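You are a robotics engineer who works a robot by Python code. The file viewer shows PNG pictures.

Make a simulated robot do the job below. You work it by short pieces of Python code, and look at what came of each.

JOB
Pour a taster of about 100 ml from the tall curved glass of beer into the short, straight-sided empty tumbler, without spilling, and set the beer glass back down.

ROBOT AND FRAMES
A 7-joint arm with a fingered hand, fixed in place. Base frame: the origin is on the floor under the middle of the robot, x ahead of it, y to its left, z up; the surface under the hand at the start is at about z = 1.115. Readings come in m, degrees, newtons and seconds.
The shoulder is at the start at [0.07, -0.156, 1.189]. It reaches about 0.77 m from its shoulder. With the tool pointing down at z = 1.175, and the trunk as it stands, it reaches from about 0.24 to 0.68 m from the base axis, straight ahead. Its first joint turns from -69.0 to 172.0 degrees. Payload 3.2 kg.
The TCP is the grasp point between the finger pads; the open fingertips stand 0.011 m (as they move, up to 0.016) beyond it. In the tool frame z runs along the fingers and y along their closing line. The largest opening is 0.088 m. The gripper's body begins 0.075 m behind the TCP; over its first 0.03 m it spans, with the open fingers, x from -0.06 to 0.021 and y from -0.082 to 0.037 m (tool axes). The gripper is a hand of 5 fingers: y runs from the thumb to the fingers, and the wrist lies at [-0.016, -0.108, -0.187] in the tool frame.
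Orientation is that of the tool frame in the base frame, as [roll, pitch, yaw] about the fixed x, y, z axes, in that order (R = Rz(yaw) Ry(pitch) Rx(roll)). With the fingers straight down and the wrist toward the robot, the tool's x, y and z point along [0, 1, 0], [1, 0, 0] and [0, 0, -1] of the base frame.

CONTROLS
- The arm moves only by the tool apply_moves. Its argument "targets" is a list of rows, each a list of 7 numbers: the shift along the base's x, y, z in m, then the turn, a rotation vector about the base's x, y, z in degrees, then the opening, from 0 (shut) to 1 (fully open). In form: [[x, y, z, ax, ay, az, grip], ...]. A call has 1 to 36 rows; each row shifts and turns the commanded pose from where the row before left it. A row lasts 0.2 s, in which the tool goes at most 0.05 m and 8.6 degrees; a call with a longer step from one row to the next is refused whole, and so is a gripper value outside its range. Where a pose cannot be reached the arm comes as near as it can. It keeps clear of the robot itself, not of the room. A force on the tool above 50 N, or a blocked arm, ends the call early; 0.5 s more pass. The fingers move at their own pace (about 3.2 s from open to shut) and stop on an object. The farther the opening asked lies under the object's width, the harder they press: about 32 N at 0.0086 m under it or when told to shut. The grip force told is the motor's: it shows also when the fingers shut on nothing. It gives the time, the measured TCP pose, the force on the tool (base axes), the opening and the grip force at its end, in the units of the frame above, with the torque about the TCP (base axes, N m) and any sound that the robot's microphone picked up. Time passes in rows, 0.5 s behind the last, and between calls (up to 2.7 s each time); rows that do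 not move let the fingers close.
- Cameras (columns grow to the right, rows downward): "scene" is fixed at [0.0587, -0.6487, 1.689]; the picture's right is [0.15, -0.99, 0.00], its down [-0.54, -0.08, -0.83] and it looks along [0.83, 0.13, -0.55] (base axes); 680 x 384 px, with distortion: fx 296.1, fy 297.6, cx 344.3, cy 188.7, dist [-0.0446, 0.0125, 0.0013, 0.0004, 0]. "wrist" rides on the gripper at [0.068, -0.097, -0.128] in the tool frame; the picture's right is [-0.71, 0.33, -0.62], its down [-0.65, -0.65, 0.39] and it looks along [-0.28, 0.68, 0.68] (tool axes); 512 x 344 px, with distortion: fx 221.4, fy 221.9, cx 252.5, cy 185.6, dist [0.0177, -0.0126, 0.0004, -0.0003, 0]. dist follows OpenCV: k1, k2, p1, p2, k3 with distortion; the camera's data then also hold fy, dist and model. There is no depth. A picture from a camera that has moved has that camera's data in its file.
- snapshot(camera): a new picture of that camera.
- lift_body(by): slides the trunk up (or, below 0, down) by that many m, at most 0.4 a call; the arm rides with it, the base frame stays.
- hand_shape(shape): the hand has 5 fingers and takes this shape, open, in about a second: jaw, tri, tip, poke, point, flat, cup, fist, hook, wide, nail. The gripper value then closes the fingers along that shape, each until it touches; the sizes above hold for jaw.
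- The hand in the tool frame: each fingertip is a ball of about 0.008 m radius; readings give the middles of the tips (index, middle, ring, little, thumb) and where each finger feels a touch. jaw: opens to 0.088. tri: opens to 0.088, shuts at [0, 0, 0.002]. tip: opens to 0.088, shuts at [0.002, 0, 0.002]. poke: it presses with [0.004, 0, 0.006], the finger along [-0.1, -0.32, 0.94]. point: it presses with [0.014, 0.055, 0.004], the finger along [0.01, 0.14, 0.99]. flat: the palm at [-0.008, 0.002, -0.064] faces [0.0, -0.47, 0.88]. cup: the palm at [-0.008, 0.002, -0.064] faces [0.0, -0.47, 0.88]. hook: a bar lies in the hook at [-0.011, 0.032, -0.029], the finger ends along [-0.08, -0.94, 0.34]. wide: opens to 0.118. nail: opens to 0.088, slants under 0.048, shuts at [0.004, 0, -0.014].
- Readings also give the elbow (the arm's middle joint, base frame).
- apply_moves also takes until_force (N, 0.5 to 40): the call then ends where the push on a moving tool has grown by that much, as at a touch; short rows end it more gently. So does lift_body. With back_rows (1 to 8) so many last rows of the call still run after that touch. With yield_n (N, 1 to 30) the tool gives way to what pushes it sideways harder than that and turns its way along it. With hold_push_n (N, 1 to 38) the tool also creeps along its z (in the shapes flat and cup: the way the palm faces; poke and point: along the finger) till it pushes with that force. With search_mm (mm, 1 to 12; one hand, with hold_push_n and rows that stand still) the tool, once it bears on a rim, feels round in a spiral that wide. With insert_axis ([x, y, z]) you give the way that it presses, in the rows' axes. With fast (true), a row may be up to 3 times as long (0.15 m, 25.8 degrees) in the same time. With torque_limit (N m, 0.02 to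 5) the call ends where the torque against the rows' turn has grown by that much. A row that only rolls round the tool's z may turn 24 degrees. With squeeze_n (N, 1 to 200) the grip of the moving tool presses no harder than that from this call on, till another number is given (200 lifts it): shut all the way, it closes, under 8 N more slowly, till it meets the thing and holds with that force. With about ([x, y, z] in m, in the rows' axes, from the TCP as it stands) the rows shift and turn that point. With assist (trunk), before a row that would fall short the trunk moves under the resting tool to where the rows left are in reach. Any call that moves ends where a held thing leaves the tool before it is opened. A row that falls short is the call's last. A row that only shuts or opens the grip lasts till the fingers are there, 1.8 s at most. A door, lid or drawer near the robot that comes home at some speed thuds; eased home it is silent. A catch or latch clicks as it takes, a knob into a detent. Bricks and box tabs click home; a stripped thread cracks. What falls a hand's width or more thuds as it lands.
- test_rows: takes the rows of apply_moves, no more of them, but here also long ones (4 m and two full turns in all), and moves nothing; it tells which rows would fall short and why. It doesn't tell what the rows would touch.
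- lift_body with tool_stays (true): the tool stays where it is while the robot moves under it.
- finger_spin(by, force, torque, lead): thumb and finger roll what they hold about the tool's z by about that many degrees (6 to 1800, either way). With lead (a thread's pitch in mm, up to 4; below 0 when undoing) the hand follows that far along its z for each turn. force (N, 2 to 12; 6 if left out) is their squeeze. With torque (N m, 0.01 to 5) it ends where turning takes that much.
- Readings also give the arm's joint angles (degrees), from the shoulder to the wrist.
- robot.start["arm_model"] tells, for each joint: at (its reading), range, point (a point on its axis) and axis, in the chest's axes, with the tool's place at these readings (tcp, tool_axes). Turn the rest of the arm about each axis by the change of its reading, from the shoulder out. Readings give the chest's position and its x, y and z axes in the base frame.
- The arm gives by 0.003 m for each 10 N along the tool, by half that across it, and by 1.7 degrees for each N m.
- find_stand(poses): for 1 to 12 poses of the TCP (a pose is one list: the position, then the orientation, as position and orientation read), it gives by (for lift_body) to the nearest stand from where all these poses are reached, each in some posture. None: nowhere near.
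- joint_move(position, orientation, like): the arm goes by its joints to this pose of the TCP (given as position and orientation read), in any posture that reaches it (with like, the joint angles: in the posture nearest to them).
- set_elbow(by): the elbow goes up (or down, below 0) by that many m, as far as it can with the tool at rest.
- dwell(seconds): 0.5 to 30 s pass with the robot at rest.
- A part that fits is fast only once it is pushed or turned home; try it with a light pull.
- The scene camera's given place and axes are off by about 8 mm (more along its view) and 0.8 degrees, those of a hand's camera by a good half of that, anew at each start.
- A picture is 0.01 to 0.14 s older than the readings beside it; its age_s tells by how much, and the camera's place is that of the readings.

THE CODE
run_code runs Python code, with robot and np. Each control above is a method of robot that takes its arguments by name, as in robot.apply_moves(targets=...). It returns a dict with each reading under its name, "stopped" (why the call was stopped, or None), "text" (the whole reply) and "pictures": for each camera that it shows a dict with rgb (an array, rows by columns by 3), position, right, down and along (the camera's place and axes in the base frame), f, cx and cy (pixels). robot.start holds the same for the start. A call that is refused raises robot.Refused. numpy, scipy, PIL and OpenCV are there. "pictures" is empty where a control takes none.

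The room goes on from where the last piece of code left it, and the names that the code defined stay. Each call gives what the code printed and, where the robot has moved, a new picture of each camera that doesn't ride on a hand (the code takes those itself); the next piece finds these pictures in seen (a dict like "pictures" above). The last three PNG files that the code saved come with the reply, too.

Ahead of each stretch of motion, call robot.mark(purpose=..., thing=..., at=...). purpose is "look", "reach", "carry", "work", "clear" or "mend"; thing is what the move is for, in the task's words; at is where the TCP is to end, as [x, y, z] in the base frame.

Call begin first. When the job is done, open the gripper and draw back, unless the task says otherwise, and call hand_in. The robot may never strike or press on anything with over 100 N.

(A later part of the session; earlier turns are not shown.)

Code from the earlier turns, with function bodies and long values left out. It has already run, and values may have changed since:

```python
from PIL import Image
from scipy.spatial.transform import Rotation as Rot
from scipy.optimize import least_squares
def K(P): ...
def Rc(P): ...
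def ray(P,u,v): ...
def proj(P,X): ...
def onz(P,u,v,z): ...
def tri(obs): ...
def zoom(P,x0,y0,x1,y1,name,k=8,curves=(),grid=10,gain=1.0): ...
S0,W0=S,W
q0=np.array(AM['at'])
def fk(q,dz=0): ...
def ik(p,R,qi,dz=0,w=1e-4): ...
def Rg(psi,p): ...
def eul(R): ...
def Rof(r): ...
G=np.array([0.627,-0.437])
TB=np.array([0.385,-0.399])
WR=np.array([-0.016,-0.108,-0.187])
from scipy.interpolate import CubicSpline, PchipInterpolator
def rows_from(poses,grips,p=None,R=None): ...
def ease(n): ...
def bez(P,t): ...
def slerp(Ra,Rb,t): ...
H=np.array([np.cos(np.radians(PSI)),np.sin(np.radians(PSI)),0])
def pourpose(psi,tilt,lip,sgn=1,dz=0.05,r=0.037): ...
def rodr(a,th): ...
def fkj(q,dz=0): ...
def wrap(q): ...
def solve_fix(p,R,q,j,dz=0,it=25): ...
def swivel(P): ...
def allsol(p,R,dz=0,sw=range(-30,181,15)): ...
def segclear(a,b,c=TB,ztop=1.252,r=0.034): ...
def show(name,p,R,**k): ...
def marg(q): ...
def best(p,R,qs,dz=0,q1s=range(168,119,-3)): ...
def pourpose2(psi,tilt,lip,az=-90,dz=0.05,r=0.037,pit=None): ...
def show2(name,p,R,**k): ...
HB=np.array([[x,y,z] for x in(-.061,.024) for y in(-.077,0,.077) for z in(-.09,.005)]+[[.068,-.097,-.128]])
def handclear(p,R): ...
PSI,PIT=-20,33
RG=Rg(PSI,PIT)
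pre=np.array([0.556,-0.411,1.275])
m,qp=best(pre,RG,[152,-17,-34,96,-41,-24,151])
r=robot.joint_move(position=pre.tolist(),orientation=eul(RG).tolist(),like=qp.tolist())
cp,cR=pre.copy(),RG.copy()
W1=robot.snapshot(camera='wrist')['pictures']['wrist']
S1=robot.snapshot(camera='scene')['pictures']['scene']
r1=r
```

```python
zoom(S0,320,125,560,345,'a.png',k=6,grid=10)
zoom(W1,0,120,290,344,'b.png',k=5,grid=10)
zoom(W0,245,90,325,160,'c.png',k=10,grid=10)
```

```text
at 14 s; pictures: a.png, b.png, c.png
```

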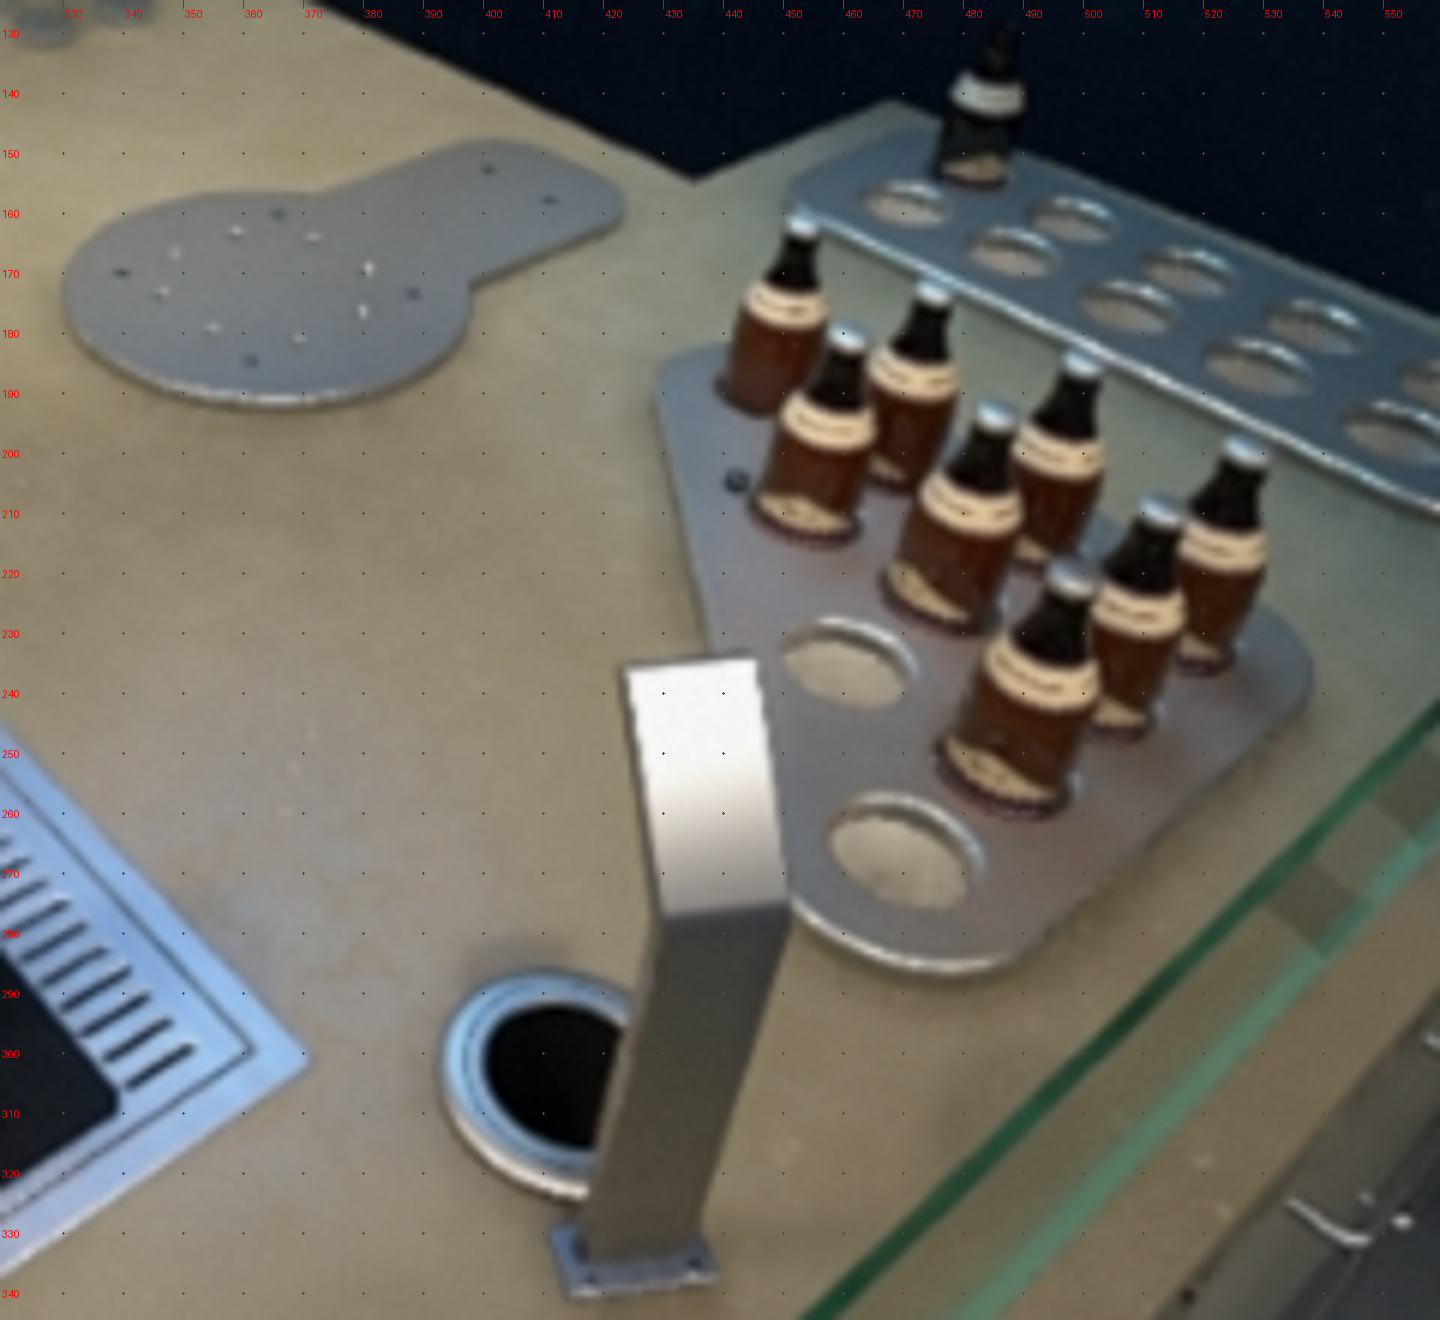

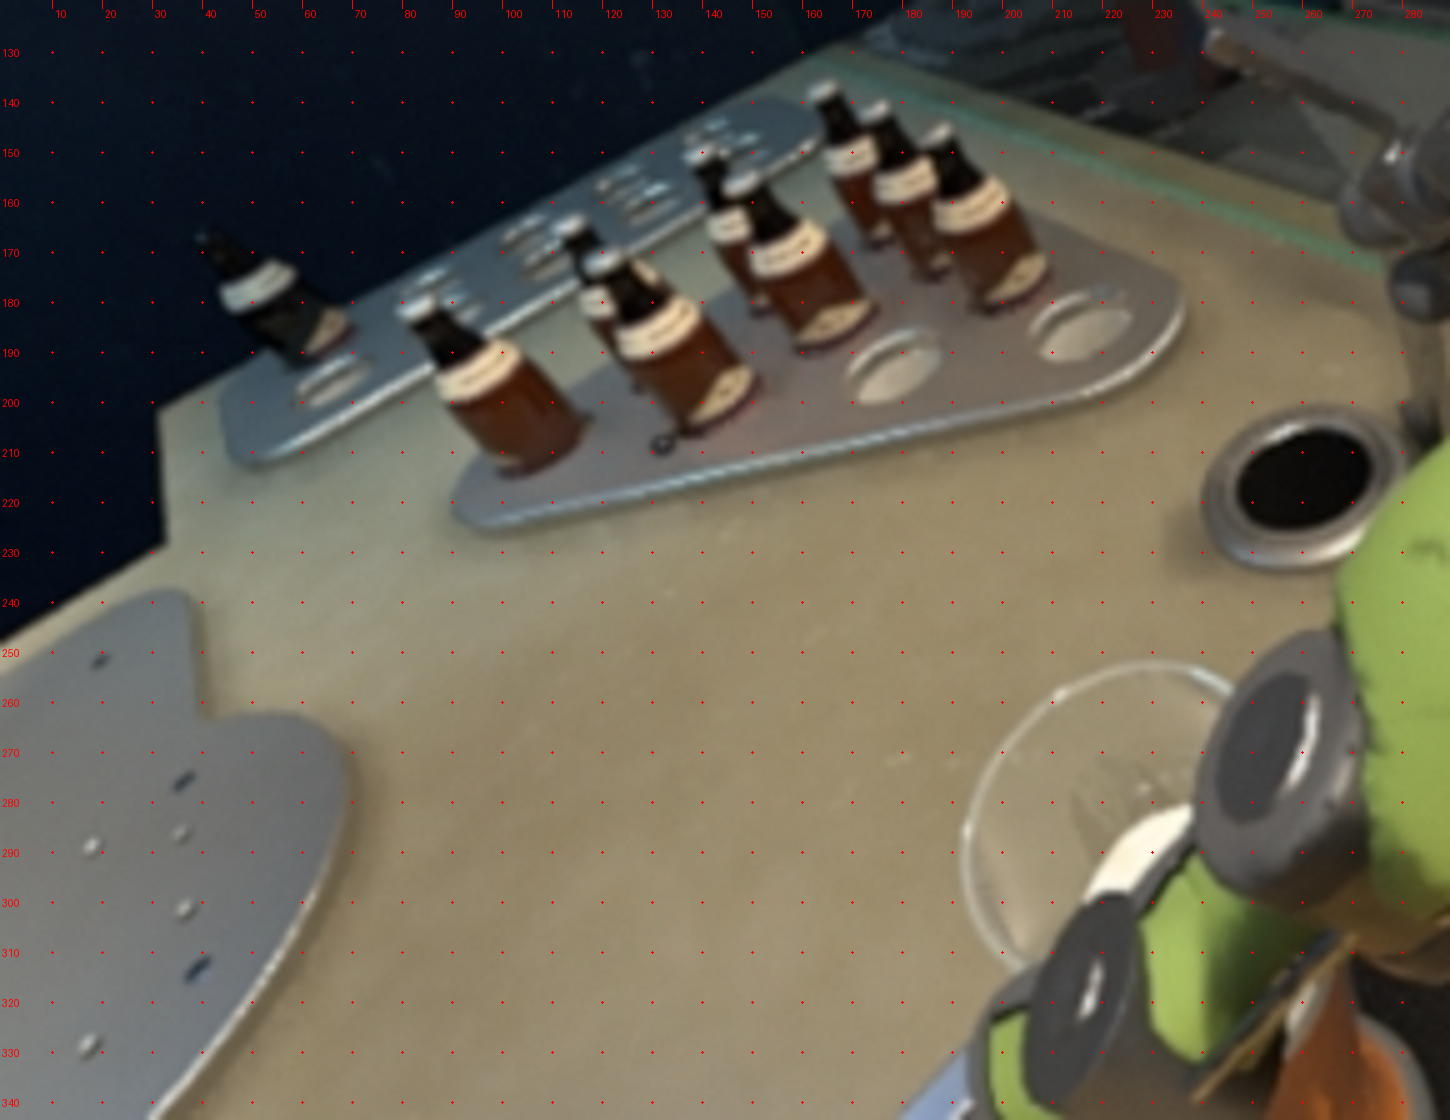

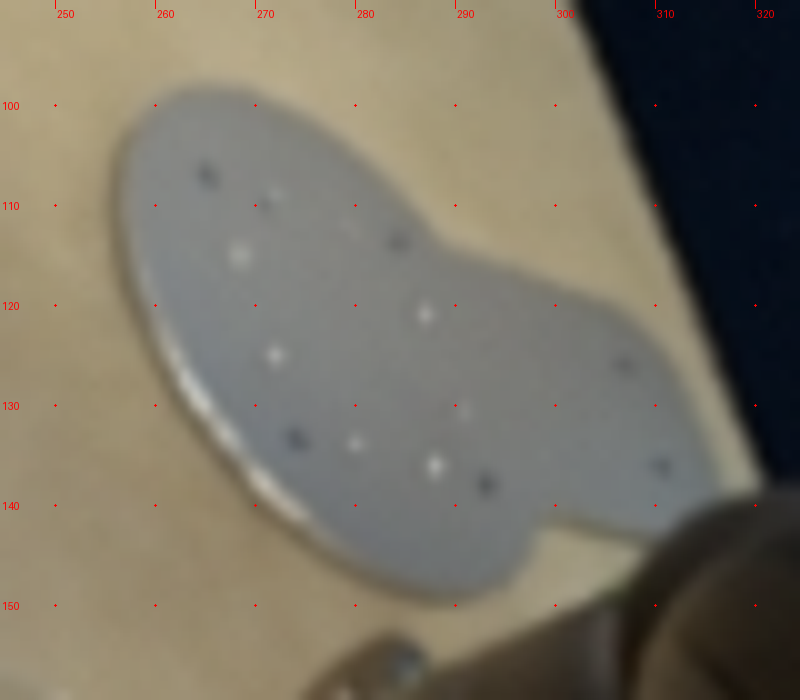

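```python
def circ(c,r,n=48): 
    t=np.linspace(0,2*np.pi,n,endpoint=False);return np.array(c)+np.c_[r*np.cos(t),r*np.sin(t),0*t]
zoom(W1,180,235,390,344,'a.png',k=7,curves=[circ([.626,-.437,1.152],.037)])
zoom(W1,180,120,340,344,'b.png',k=5,curves=[np.array(r1['position'])+np.array(r1['fingertips'])@Rof(r1).T])
zoom(S1,140,145,320,255,'c.png',k=7,curves=[np.array(r1['position'])+np.array(r1['fingertips']+[WR,[.068,-.097,-.128]])@Rof(r1).T])
```

```text
at 14 s; pictures: a.png, b.png, c.png
```

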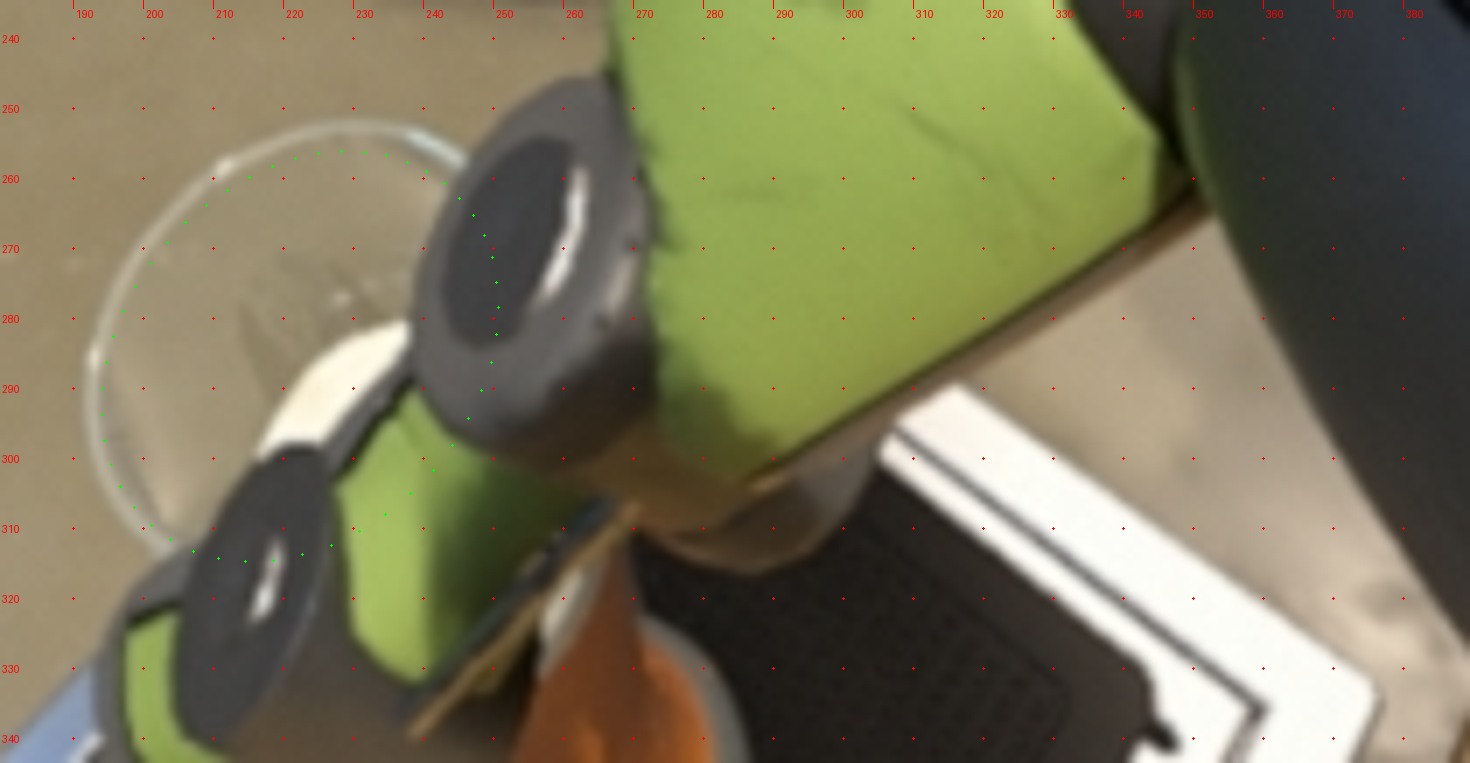

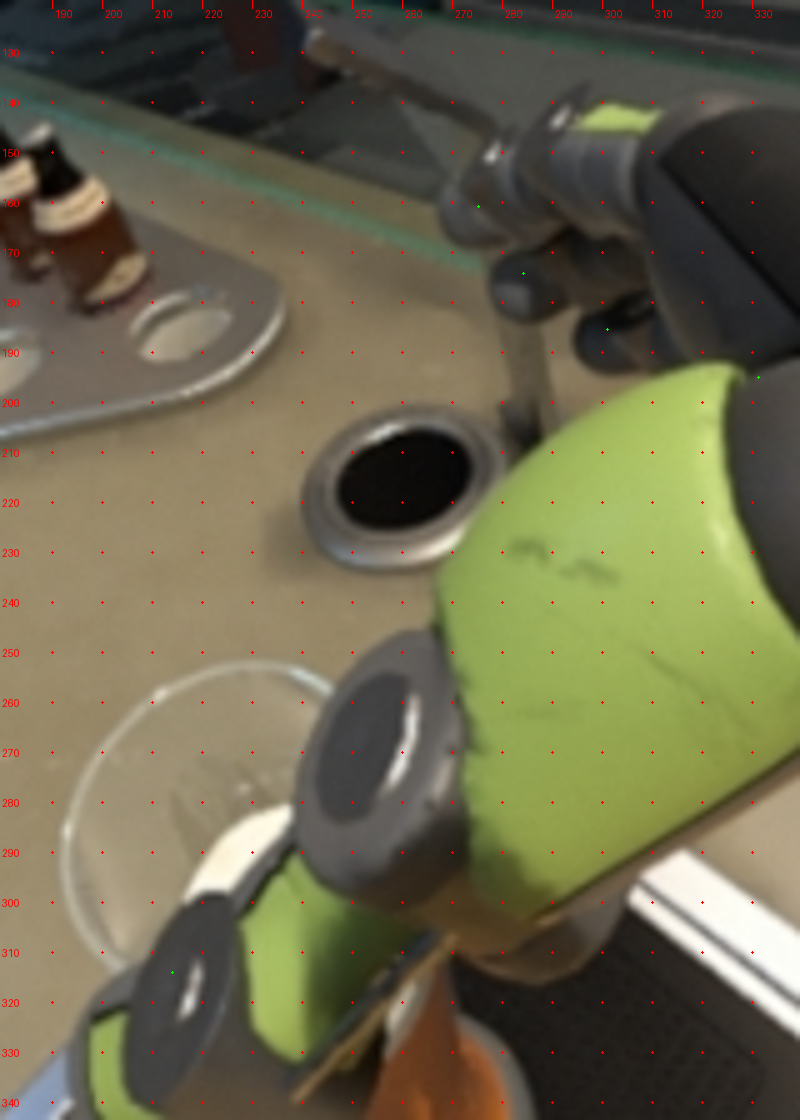

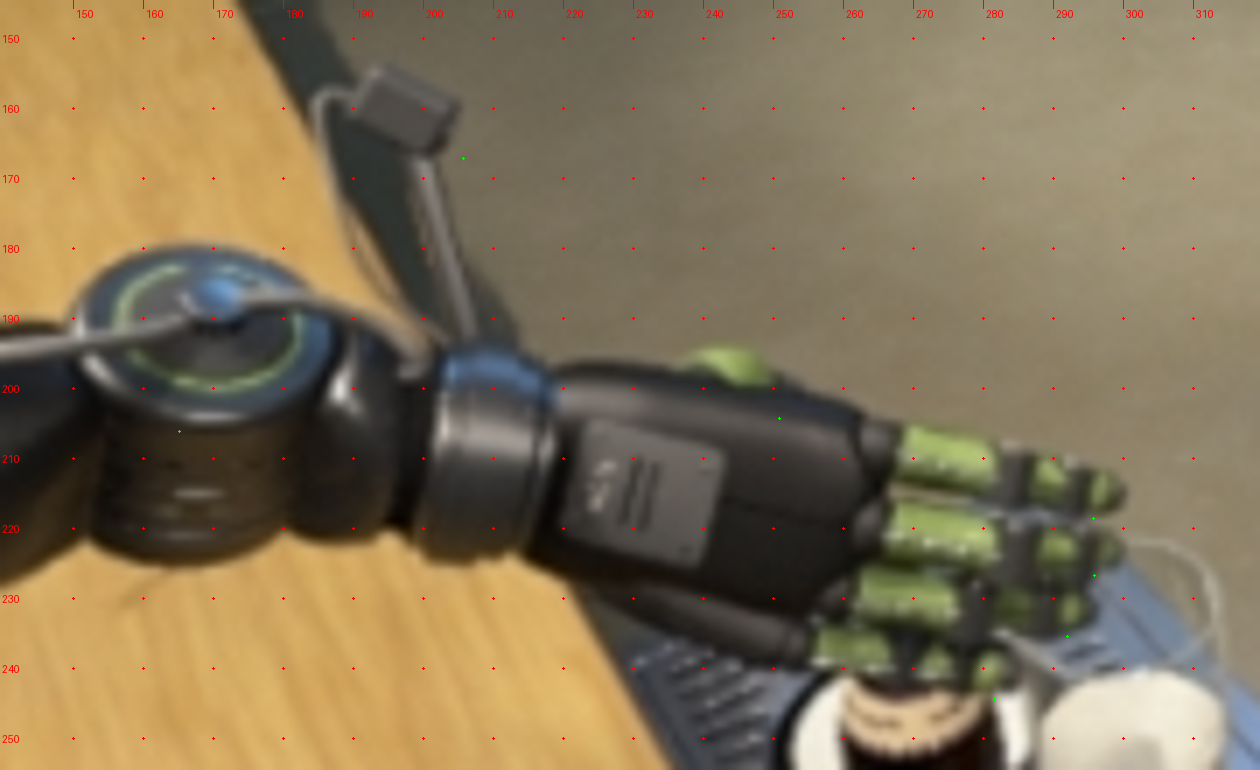

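```python
def px(x0,y0,k): return lambda X,Y:(x0+X/k-.5,y0+Y/k-.5)
a_=px(320,125,6);b_=px(0,120,5);c_=px(245,90,10);d_=px(180,235,7);e_=px(210,210,9);f_=px(160,125,9);g_=px(200,220,5);h_=px(140,145,7);i_=px(180,120,5)
VIEWS={'S':S0,'W0':W0,'W1':W1}
PT=[{'S':a_(413,293),'W0':c_(487,484),'W1':b_(183,783)},{'S':a_(251,361),'W0':c_(297,440),'W1':b_(197,970)},{'S':a_(549,201),'W0':c_(662,467),'W1':b_(100,662)},
{'S':a_(122,273),'W0':c_(207,175)},{'S':a_(279,215),'W0':c_(399,242)},{'S':a_(488,170),'W0':c_(624,364)},
{'S':a_(213,328),'W0':c_(275,355),'W1':b_(89,1046)},{'S':a_(299,338),'W0':c_(356,443),'W1':b_(185,909)},{'S':a_(363,311),'W0':c_(435,466),'W1':b_(181,833)},
{'S':a_(694,182),'W1':b_(168,544)},{'S':a_(890,99),'W1':b_(157,412)},{'S':a_(737,482),'W1':b_(662,444)},
{'S':a_(802,226),'W1':b_(417,306)},{'S':a_(847,337),'W1':b_(604,260)},{'S':a_(995,415),'W1':b_(740,181)},{'S':a_(1073,579),'W1':b_(937,134)},{'S':a_(1161,512),'W1':b_(875,110)},{'S':a_(1245,452),'W1':b_(823,90)},
{'S':a_(312,1061),'W0':f_(768,987),'W1':d_(957,384)},{'S':g_(476,668),'W1':d_(1382,691)},{'S':g_(465,622),'W1':d_(1268,709)},
{'S':e_(515,148),'W0':f_(535,153)}]
CI={'trim':([.385,-.399,1.25,.034],{'S':[e_(*p) for p in [(105,635),(125,570),(190,507),(290,478),(370,492),(415,545),(400,625),(330,688),(220,722),(140,708)]],
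 'W0':[f_(*p) for p in [(361,770),(385,695),(440,652),(490,646),(570,680),(625,750),(641,830),(615,915),(530,964),(440,925),(380,845)]]}),
'brim':([.626,-.437,1.152,.039],{'S':[e_(*p) for p in [(676,210),(700,160),(760,123),(830,109),(890,122),(928,165),(932,215),(890,262),(720,275)]],
 'W1':[d_(*p) for p in [(463,161),(420,136),(355,126),(290,136),(225,166),(165,222),(120,290),(95,358),(91,415),(105,475),(135,522),(168,553)]],
 'W0':[f_(*p) for p in [(822,320),(760,298),(690,322)]]}),
'foam':([.626,-.437,1.085,.037],{'S':[e_(*p) for p in [(707,375),(730,320),(790,285),(850,276),(910,292),(943,335),(930,395),(880,440),(810,456),(745,438)]],
 'W0':[f_(*p) for p in [(563,460),(580,410),(635,387),(700,412),(745,470),(755,525),(735,575),(685,592),(620,565),(578,515)]],
 'W1':[d_(*p) for p in [(258,452),(280,400),(330,352),(405,321)]]}),
'bbase':([.626,-.437,.905,.038],{'S':[e_(*p) for p in [(751,740),(770,790),(810,820),(860,830),(920,812),(962,770),(979,720)]],
 'W0':[f_(*p) for p in [(395,567),(345,590),(318,645),(328,700)]],'W1':[d_(*p) for p in [(645,615),(700,650),(735,705),(749,755)]]})}
tips1=np.array(r1['position'])+np.array(r1['fingertips'])@Rof(r1).T
KN=[('S',tips1[0],h_(1100,490)),('S',tips1[1],h_(1102,550)),('S',tips1[2],h_(1072,608)),('S',tips1[3],h_(995,668)),('W1',tips1[0],i_(475,210)),('W1',tips1[1],i_(523,286)),('W1',tips1[2],i_(608,340))]
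def corr(P,c):
    Q=dict(P);M=Rc(P);Q['position']=P['position']+M.T@c[:3];M2=Rot.from_rotvec(c[3:6]).as_matrix()@M
    Q['right'],Q['down'],Q['along']=M2;return Q
def circres(P,c,uv):
    out=[]
    for u,v in uv:
        X=onz(P,u,v,c[2]);d=X[:2]-c[:2];t=np.arctan2(d[1],d[0])
        pp=proj(P,[[c[0]+c[3]*np.cos(t+s),c[1]+c[3]*np.sin(t+s),c[2]] for s in(0,.01)]);tg=pp[1]-pp[0];tg/=np.linalg.norm(tg)
        out.append(tg[0]*(v-pp[0][1])-tg[1]*(u-pp[0][0]))
    return out
def BA():
    X0=[tri([(VIEWS[k],*v) for k,v in p.items()])[0] for p in PT]
    x0=np.r_[np.zeros(12),np.ravel(X0),np.ravel([v[0] for v in CI.values()])];n=12+3*len(PT)
    def f(x):
        V={k:corr(P,x[:6] if k[0]=='S' else x[6:12]) for k,P in VIEWS.items()}
        o=[x[:3]/[.005,.005,.008],x[3:6]/np.radians(.6),x[6:9]/.003,x[9:12]/np.radians(.35)]
        for i,p in enumerate(PT):
            for k,v in p.items(): o.append((proj(V[k],x[12+3*i:15+3*i])[0]-v)/.5)
        C=x[n:].reshape(-1,4)
        for c,(nm,(_,ob)) in zip(C,CI.items()):
            for k,uv in ob.items(): o.append(np.array(circres(V[k],c,uv))/.6)
        o+= [(C[1,:2]-C[2,:2])/.0005,(C[1,:2]-C[3,:2])/.001]
        for k,X,uv in KN:o.append((proj(V[k],X)[0]-uv)/1.5)
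        return np.concatenate(o)
    s=least_squares(f,x0,loss='soft_l1',x_scale=.01);cov=np.linalg.inv(s.jac.T@s.jac);sd=np.sqrt(np.diag(cov))
    print('rms',np.sqrt(np.mean(s.fun**2)),'cs',s.x[:3].round(4),np.degrees(s.x[3:6]).round(2),'cw',s.x[6:9].round(4),np.degrees(s.x[9:12]).round(2))
    for nm,c,d in zip(CI,s.x[n:].reshape(-1,4),sd[n:].reshape(-1,4)):print(nm,c.round(4),d.round(4))
    print(s.x[12:n].reshape(-1,3)[-4:].round(4))
    return s.x[:6],s.x[6:12]
cS,cW=BA()
Sc,W0c,W1c=corr(S0,cS),corr(W0,cW),corr(W1,cW)
for z in (1.11,1.115,1.12):
    print(z,[round(float(np.subtract(*onz(Sc,*p,z)[:2])),3) for p in [(210,210),(288,344),(311,383)]],[round(float(np.subtract(*onz(W0c,*p,z)[:2])),3) for p in [(177.5,125),(203,254),(221,343)]],np.subtract(*onz(W1c,387.5,338,z)[:2]),np.subtract(*onz(W1c,457,196,z)[:2]))
```

```text
rms 8.542395397750193 cs [-0.0001  0.0041 -0.0048] [ 0.29  0.13 -0.09] cw [ 0.0019 -0.003   0.0087] [0.42 0.04 0.28]
trim [ 0.3812 -0.3994  1.255   0.0312] [0.0018 0.0011 0.0021 0.0004]
brim [ 0.6189 -0.4387  1.1589  0.0387] [0.0018 0.0012 0.0022 0.0006]
foam [ 0.619  -0.4386  1.0909  0.0378] [0.0018 0.0012 0.0027 0.0006]
bbase [ 0.6192 -0.4382  0.9151  0.0399] [0.002  0.0014 0.0043 0.0009]
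[[ 0.615  -0.6424  0.9046]
 [ 0.4219 -0.4453  0.9135]
 [ 0.449  -0.4444  0.9095]
 [ 0.6466 -0.3335  1.1377]]
1.11 [0.831, 0.835, 0.835] [0.836, 0.837, 0.84] 0.83621562955809 0.8339922575083629
1.115 [0.83, 0.833, 0.834] [0.833, 0.833, 0.836] 0.8360035365858562 0.833818747563178
1.12 [0.829, 0.832, 0.832] [0.829, 0.829, 0.832] 0.8357914436136225 0.8336452376179933
at 14 s; pictures: none, as the robot has not moved
```

```python
V={'S':Sc,'W0':W0c,'W1':W1c}
for i,p in enumerate(PT): print(i,tri([(V[k],*v) for k,v in p.items()]))
for k,X,uv in KN: print(k,(proj(V[k],X)[0]-uv).round(1))
for nm,c in zip(CI,[[ 0.3812,-0.3994,1.255,0.0312],[0.6189,-0.4387,1.1589,0.0387],[0.619,-0.4386,1.0909,0.0378],[0.6192,-0.4382,0.9151,0.0399]]):
    for k,uv in CI[nm][1].items(): print(nm,k,np.round(circres(V[k],np.array(c),uv),1))
```

```text
0 (array([ 1.3529, -0.6697,  0.9249]), [array([-0. ,  0.2]), array([ 0.1, -0.1]), array([-0.1,  0. ])])
1 (array([ 1.2264, -0.5466,  0.9273]), [array([0. , 0.1]), array([ 0. , -0.1]), array([ 0.2, -0.1])])
2 (array([ 1.537 , -0.788 ,  0.9267]), [array([-0., -0.]), array([ 0., -0.]), array([0.2, 0.1])])
3 (array([ 1.3516, -0.4223,  0.9251]), [array([-0., -0.]), array([-0.,  0.])])
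4 (array([ 1.4766, -0.5454,  0.9236]), [array([0. , 0.1]), array([ 0.1, -0.1])])
5 (array([ 1.6012, -0.7333,  0.923 ]), [array([-0. , -0.2]), array([-0.1,  0.1])])
6 (array([ 1.2651, -0.5112,  0.9297]), [array([-0.1,  0.2]), array([0.1, 0.1]), array([-0.6,  0.1])])
7 (array([ 1.2668, -0.5805,  0.9277]), [array([-0.1, -0.1]), array([0.1, 0.3]), array([-0.3,  0.5])])
8 (array([ 1.3118, -0.6297,  0.9297]), [array([-0.,  0.]), array([ 0., -0.]), array([0., 0.])])
9 (array([ 1.62  , -0.9284,  0.9147]), [array([0., 0.]), array([-0.1, -0. ])])
10 (array([ 1.8434, -1.1507,  0.9159]), [array([0., 0.]), array([-0., -0.])])
11 (array([ 1.1171, -0.9067,  0.9314]), [array([ 0. , -0.2]), array([0.2, 0.1])])
12 (array([ 1.2436, -0.9429,  1.0721]), [array([ 0. , -0.1]), array([0.1, 0.1])])
13 (array([ 1.0936, -0.95  ,  1.0709]), [array([ 0. , -0.1]), array([0.1, 0. ])])
14 (array([ 1.0172, -1.0268,  1.07  ]), [array([ 0. , -0.3]), array([0.2, 0.1])])
15 (array([ 0.8588, -1.0317,  1.0691]), [array([-0. ,  0.1]), array([-0.1, -0.1])])
16 (array([ 0.9279, -1.0983,  1.0703]), [array([ 0., -0.]), array([0., 0.])])
17 (array([ 0.9981, -1.1684,  1.0697]), [array([-0.,  0.]), array([-0., -0.])])
18 (array([ 0.5438, -0.5891,  0.9694]), [array([-20.8,   5.7]), array([-8.3,  3.3]), array([-24.7, -36.3])])
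19 (array([ 0.4239, -0.4523,  0.9063]), [array([-2.3,  1.3]), array([-3.5, -3.2])])
20 (array([ 0.4492, -0.4447,  0.9094]), [array([-0.2,  0.1]), array([-0.3, -0.3])])
21 (array([ 0.6464, -0.3335,  1.138 ]), [array([-0.1,  0.5]), array([ 0.3, -0.4])])
S [0.2 0.5]
S [ 0.2 -0. ]
S [0.7 0.3]
S [1.3 0.6]
W1 [-0.2  0. ]
W1 [-0.4 -1.4]
W1 [-0.  -0.3]
trim S [-0.2 -0.   0.4  0.1  0.2  0.1  0.1 -0.1  0.1  0.7]
trim W0 [-0.   0.   0.1 -0.  -0.3 -0.3 -0.4 -0.1  0.5 -0.5 -0.7]
brim S [-0.1 -0.2 -0.2  0.2  0.2 -0.6 -0.1  0.1  0.2]
brim W1 [-0.1  0.1  0.1  0.3  0.4 -0.  -0.2  0.1  0.  -0.1 -0.2  0.3]
brim W0 [ 0.2 -0.8  0.3]
foam S [-0.4 -0.1 -0.2  0.   0.1 -0.3 -0.5  0.1  0.3  0.1]
foam W0 [ 0.4  0.1 -0.1  0.2  0.3  0.1  0.  -0.2 -0.1  0.2]
foam W1 [-0.2  0.8  0.4 -0.6]
bbase S [ 0.3  0.3  0.5  0.7  0.3 -0.4 -0.5]
bbase W0 [ 0.6 -0.2 -0.2 -0. ]
bbase W1 [ 0.5  0.  -0.5 -0.7]
at 14 s; pictures: none, as the robot has not moved
```

```python
del PT[18]['W1'];del PT[19]
cS,cW=BA()
Sc,W0c,W1c=corr(S0,cS),corr(W0,cW),corr(W1,cW)
for z in (1.11,1.115,1.12):
    print(z,[round(float(np.subtract(*onz(Sc,*p,z)[:2])),3) for p in [(210,210),(288,344),(311,383)]],[round(float(np.subtract(*onz(W0c,*p,z)[:2])),3) for p in [(177.5,125),(203,254),(221,343)]],np.subtract(*onz(W1c,387.5,338,z)[:2]),np.subtract(*onz(W1c,457,196,z)[:2]))
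def sil(P,uv,c):
    d=ray(P,*uv);o=P['position'];t=(c-o[:2])@d[:2]/(d[:2]@d[:2]);X=o+t*d;return round(float(X[2]),3),round(float(np.linalg.norm(X[:2]-c)),4)
```

```text
rms 0.44989610292598614 cs [ 0.      0.0045 -0.0078] [0.22 0.07 0.  ] cw [ 0.0012 -0.0029  0.005 ] [ 0.39 -0.01  0.25]
trim [ 0.3812 -0.3991  1.2535  0.0315] [0.0018 0.0011 0.0022 0.0004]
brim [ 0.6208 -0.4386  1.1568  0.0393] [0.0019 0.0012 0.0022 0.0006]
foam [ 0.6209 -0.4385  1.0884  0.038 ] [0.0019 0.0012 0.0028 0.0006]
bbase [ 0.621  -0.4382  0.9113  0.0402] [0.002  0.0013 0.0045 0.0008]
[[ 1.001  -1.1726  1.0699]
 [ 0.6168 -0.6455  0.9049]
 [ 0.4485 -0.4429  0.9074]
 [ 0.6494 -0.3325  1.1352]]
1.11 [0.831, 0.835, 0.835] [0.835, 0.835, 0.837] 0.8334007545348441 0.8308098961211474
1.115 [0.83, 0.833, 0.834] [0.831, 0.831, 0.834] 0.8331905156133741 0.8306442600188307
1.12 [0.829, 0.832, 0.832] [0.827, 0.827, 0.83] 0.832980276691904 0.830478623916514
at 14 s; pictures: none, as the robot has not moved
```

```python
G=np.array([0.621,-0.4385]);TB=np.array([0.3812,-0.3991]);BT=np.array([0.6494,-0.3325])
print('S left',[sil(Sc,e_(*p),G) for p in [(690,290),(700,380),(715,450),(735,510),(755,575),(770,630),(772,680)]])
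print('S right',[sil(Sc,e_(*p),G) for p in [(945,240),(950,320),(944,410),(938,480),(934,550),(940,620),(950,660)]])
print('W',[sil(W0c,f_(*p),G) for p in [(650,348),(600,392),(550,450),(500,497),(450,547),(420,572),(765,555),(680,597),(620,622),(560,648)]])
print('bottle',[sil(Sc,e_(*p),BT) for p in [(478,160),(478,220),(468,275),(449,340),(470,520),(555,150),(570,205),(600,252),(645,300),(680,440)]])
zoom(S0,275,212,330,308,'a.png',k=12,gain=1.3)
gp=np.r_[G,1.105]
path=[(bez([cp,[0.585,-0.423,1.19],gp-0.035*H+[0,0,0.03],gp],t),RG) for t in ease(14)]
print(robot.test_rows(targets=rows_from(path,0.95))['text'])
for a,b in path: print(a.round(3),(a+b@WR).round(3))
```

```text
S left [(1.128, 0.0379), (1.091, 0.039), (1.059, 0.0377), (1.031, 0.0343), (0.999, 0.031), (0.971, 0.0287), (0.945, 0.0304)]
S right [(1.134, 0.0397), (1.101, 0.0394), (1.062, 0.0353), (1.03, 0.0315), (0.997, 0.0282), (0.962, 0.0281), (0.941, 0.0303)]
W [(1.125, 0.0393), (1.094, 0.0383), (1.056, 0.0335), (1.02, 0.0313), (0.979, 0.0282), (0.955, 0.0276), (1.113, 0.0374), (1.067, 0.034), (1.033, 0.03), (0.996, 0.026)]
bottle [(1.135, 0.0115), (1.111, 0.0151), (1.09, 0.0217), (1.065, 0.0318), (0.982, 0.0381), (1.133, 0.0124), (1.109, 0.0139), (1.087, 0.0207), (1.063, 0.0324), (0.995, 0.0364)]
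every row is in reach
fingertips at the last pose, as now bent (base frame): [[0.595, -0.498, 1.119], [0.588, -0.498, 1.1], [0.575, -0.492, 1.088], [0.551, -0.477, 1.081], [0.641, -0.373, 1.107]]
[ 0.557 -0.412  1.271] [ 0.439 -0.253  1.36 ]
[ 0.561 -0.413  1.261] [ 0.442 -0.255  1.35 ]
[ 0.565 -0.415  1.246] [ 0.447 -0.257  1.335]
[ 0.571 -0.417  1.228] [ 0.452 -0.259  1.316]
[ 0.576 -0.42   1.208] [ 0.458 -0.262  1.297]
[ 0.582 -0.422  1.188] [ 0.463 -0.264  1.277]
[ 0.587 -0.425  1.169] [ 0.468 -0.267  1.258]
[ 0.593 -0.427  1.152] [ 0.474 -0.269  1.241]
[ 0.598 -0.43   1.138] [ 0.48  -0.272  1.226]
[ 0.605 -0.432  1.126] [ 0.486 -0.274  1.214]
[ 0.611 -0.435  1.117] [ 0.492 -0.276  1.205]
[ 0.616 -0.437  1.11 ] [ 0.497 -0.278  1.199]
[ 0.62  -0.438  1.106] [ 0.501 -0.28   1.195]
[ 0.621 -0.438  1.105] [ 0.502 -0.28   1.193]
at 14 s; pictures: scene, a.png
```

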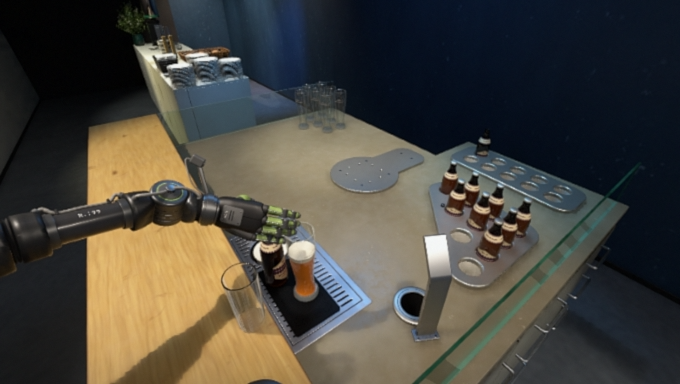

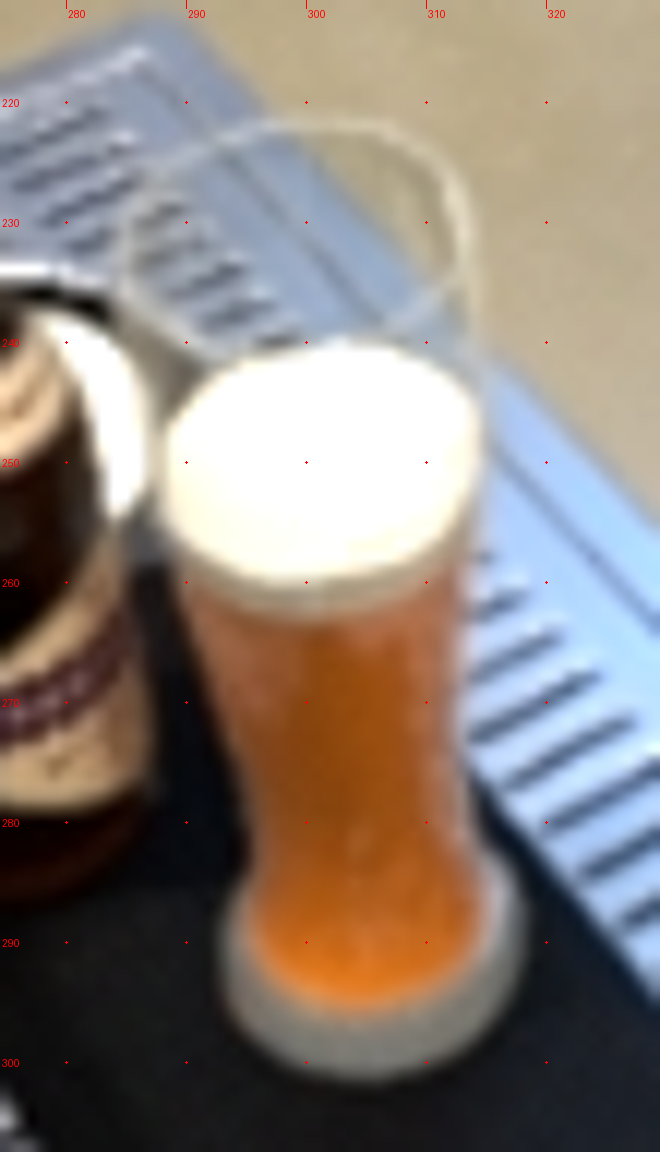

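```python
p1_,R1_=np.array(r1['position']),Rof(r1)
def ontool(uv,x):
    o=R1_.T@(W1c['position']-p1_);d=R1_.T@ray(W1c,*uv);X=o+d*(x-o[0])/d[0];w=RG@X
    return X.round(3),'dist to axis',round(float(np.linalg.norm(w[:2])),3),'h',round(float(w@H),3),'up',round(float(w[2]),3)
for nm,p,x in [('thumb IP',(175,995),.008),('thumb MCP',(370,750),.011),('thumb MCP inner',(370,650),.008),('thumb MCP inner2',(298,790),.008),('meta inner',(440,570),.008),('meta inner2',(560,425),.008),('meta root',(725,365),.01),('palm corner',(660,160),.02),('palm face',(650,260),.0),('palm edge',(790,310),.02),('idx pip',(560,120),.017),('idx prox',(590,225),.005)]:
    print(nm,ontool(i_(*p),x))
zoom(W1,230,120,512,344,'a.png',k=5,curves=[p1_+circ([0,0,z],.041,90) for z in (0.052,0.025,0,-0.025)])
```

```text
thumb IP (array([ 0.008, -0.069, -0.021]), 'dist to axis', 0.07, 'h', -0.013, 'up', 0.018)
thumb MCP (array([ 0.011, -0.048, -0.043]), 'dist to axis', 0.057, 'h', -0.03, 'up', 0.033)
thumb MCP inner (array([ 0.008, -0.033, -0.031]), 'dist to axis', 0.04, 'h', -0.022, 'up', 0.024)
thumb MCP inner2 (array([ 0.008, -0.049, -0.028]), 'dist to axis', 0.053, 'h', -0.019, 'up', 0.022)
meta inner (array([ 0.008, -0.024, -0.039]), 'dist to axis', 0.038, 'h', -0.028, 'up', 0.028)
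meta inner2 (array([ 0.008, -0.008, -0.052]), 'dist to axis', 0.04, 'h', -0.039, 'up', 0.035)
meta root (array([ 0.01 , -0.013, -0.076]), 'dist to axis', 0.06, 'h', -0.058, 'up', 0.05)
palm corner (array([ 0.02 ,  0.014, -0.071]), 'dist to axis', 0.051, 'h', -0.049, 'up', 0.056)
palm face (array([ 0.   ,  0.032, -0.05 ]), 'dist to axis', 0.053, 'h', -0.042, 'up', 0.027)
palm edge (array([ 0.02 , -0.024, -0.091]), 'dist to axis', 0.069, 'h', -0.065, 'up', 0.066)
idx pip (array([ 0.017,  0.055, -0.042]), 'dist to axis', 0.061, 'h', -0.026, 'up', 0.037)
idx prox (array([ 0.005,  0.042, -0.041]), 'dist to axis', 0.052, 'h', -0.032, 'up', 0.027)
at 14 s; pictures: a.png
```

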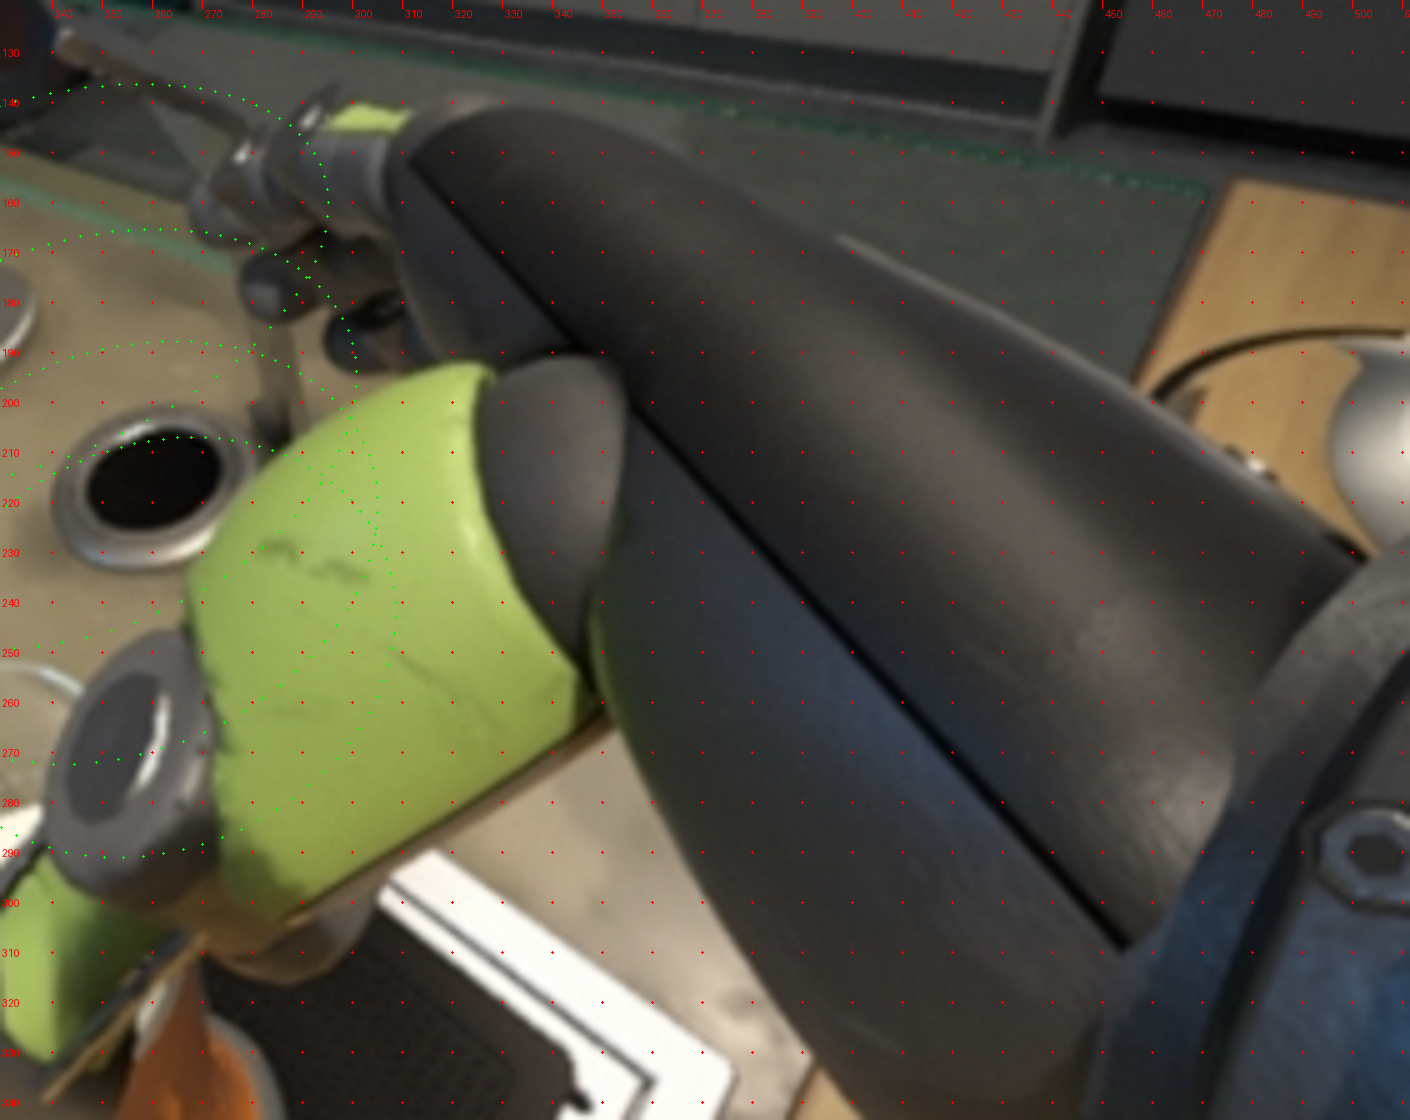

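```python
p0_,R0_=np.array(robot.start['position']),Rof(robot.start)
cur=[p0_+(circ([0,0,z],.041,90)+0.008*H)@RG@R0_.T for z in (0.052,0.025,0)]
zoom(W0,190,120,400,344,'a.png',k=5,curves=cur+[p0_+np.array(robot.start['fingertips'])@R0_.T],gain=1.8)
```

```text
at 14 s; pictures: a.png
```

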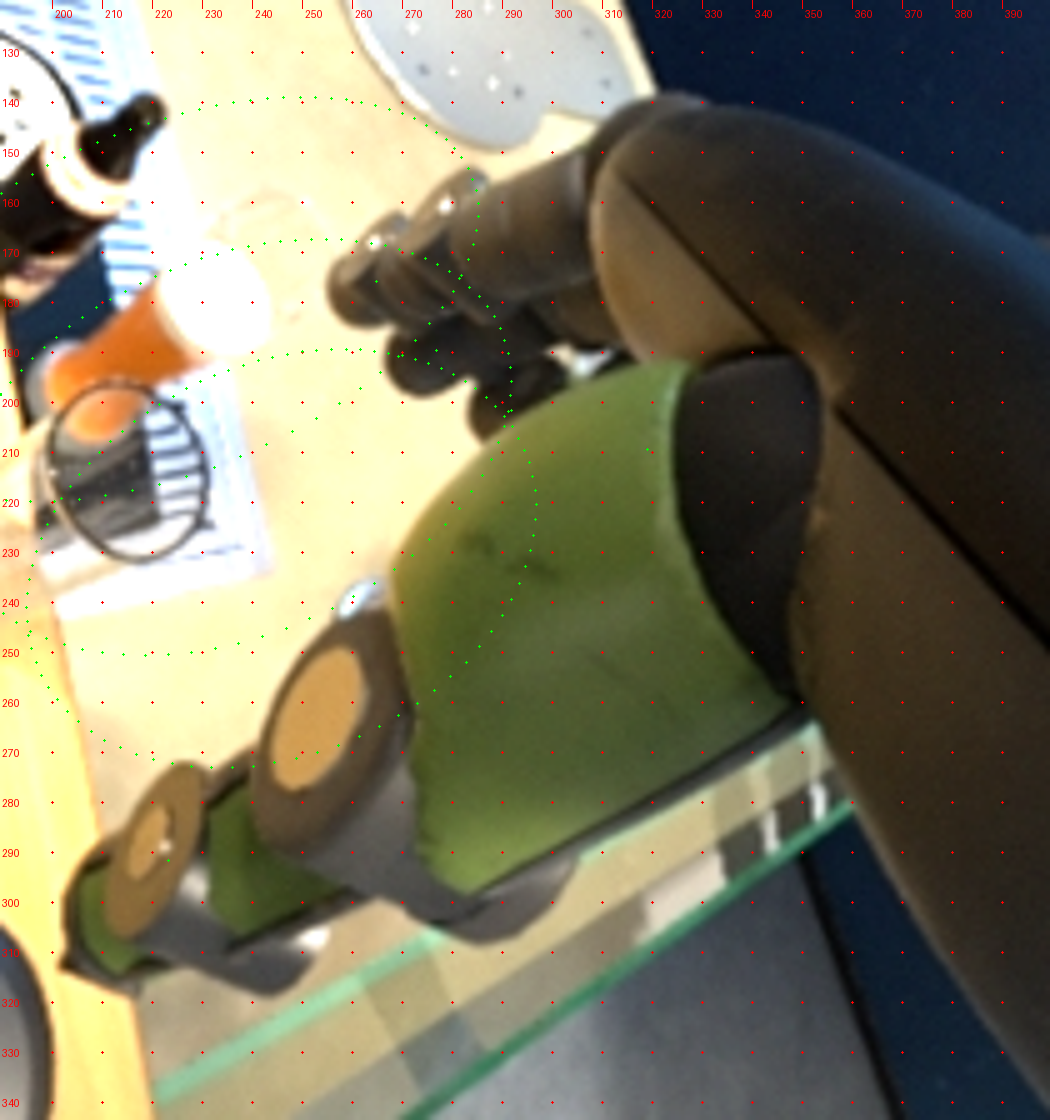

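```python
pz=np.array([.925,.945,.97,1.0,1.03,1.06,1.088,1.10,1.13,1.157]);pr=np.array([.031,.028,.0258,.027,.0305,.0345,.0375,.0383,.039,.0383])
zz=np.linspace(.925,1.157,465);rr=PchipInterpolator(pz,pr)(zz);dzv=zz[1]-zz[0]
def cap(tilt,head=0):
    t=np.radians(tilt);x0=rr[-1]-((1.157-zz)*np.cos(t)+head)/np.sin(t);u=np.clip(x0/rr,-1,1)
    return (rr**2*(np.arccos(u)-u*np.sqrt(1-u*u))).sum()*dzv*1e6
print('vol',[(z,round((np.pi*rr**2)[zz<z].sum()*dzv*1e6)) for z in (1.077,1.088,1.157)])
print([(t,round(cap(t))) for t in range(50,84,2)])
GZ=1.088
gp=np.r_[G,GZ]-0.003*H
def tiltR(psi,tilt,az=-90):
    d=np.array([np.cos(np.radians(psi+az)),np.sin(np.radians(psi+az)),0])
    return Rot.from_rotvec(np.cross([0,0,1],d)*np.radians(tilt)).as_matrix()@Rg(psi,PIT)
for psi in (15,20,25,30):
    pp=lambda t,z:pourpose2(psi,t,np.r_[TB,z],dz=1.157-GZ,r=.04)
    seq=[(gp-0.03*H+[0,0,0.04],RG),(gp,RG),(gp+[0,0,.12],RG),(gp+[-.01,0,.24],tiltR(-5,0)),(np.array([.54,-.38,1.36]),tiltR(15,15)),(np.array([.44,-.33,1.36]),tiltR(28,35)),pp(48,1.33),pp(58,1.28),pp(68,1.272),pp(80,1.27)]
    print(psi,robot.test_rows(targets=rows_from(seq,0.9))['text'].split('\n')[0])
    q=np.array(r1['joint angles'])
    for a,b in seq:
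        q,e=ik(a,b,q,w=1e-5);m,qb=best(a,b,q,0,sorted(range(111,170,3),key=lambda x:abs(x-q[0])))
        if psi==25: print(a.round(3),round(m,1),qb.round(0))
        q=qb
```

```text
vol [(1.077, 419), (1.088, 466), (1.157, 790)]
[(50, 578), (52, 564), (54, 548), (56, 532), (58, 514), (60, 495), (62, 474), (64, 451), (66, 426), (68, 399), (70, 369), (72, 334), (74, 290), (76, 238), (78, 184), (80, 132), (82, 83)]
15 would fall short: row 7, 8, 9 (row 7: the arm would meet the robot's body; short by 0.06 m and 11.0 degrees; another posture of the arm reaches the last pose; with assist the robot looks for a place from which the rows are in reach)
20 would fall short: row 7, 8 (row 7: the arm would meet the robot's body; short by 0.054 m and 8.0 degrees; another posture of the arm reaches the last pose; with assist the robot looks for a place from which the rows are in reach)
25 would fall short: row 7 (row 7: the arm would meet the robot's body; short by 0.034 m and 4.0 degrees; another posture of the arm reaches the last pose; with assist the robot looks for a place from which the rows are in reach)
[ 0.59  -0.427  1.128] 1.8 [132. -21. -42.  94. -39. -14. 163.]
[ 0.618 -0.437  1.088] 4.0 [120. -19. -46.  85. -31. -14. 162.]
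[ 0.618 -0.437  1.208] 16.8 [144.  -4. -28.  80. -52. -31. 155.]
[ 0.608 -0.437  1.328] 16.2 [153.  -7. -41.  75.   0. -26.  93.]
[ 0.54 -0.38  1.36] 8.0 [162. -14. -55.  85.  56. -50.  40.]
[ 0.44 -0.33  1.36] 5.6 [162. -17. -72.  91.  67. -87.  32.]
[ 0.342 -0.316  1.314] 0.2 [ 141.  -22. -103.  110.   75. -115.   20.]
[ 0.342 -0.314  1.277] 4.5 [165. -19. -78. 112.  58. -98.  30.]
[ 0.342 -0.315  1.283] 8.0 [ 162.  -14.  -79.  106.   59. -106.   36.]
[ 0.344 -0.319  1.297] 3.6 [ 165.   -6.  -75.   99.   56. -111.   47.]
30 every row is in reach
at 14 s; pictures: scene
```

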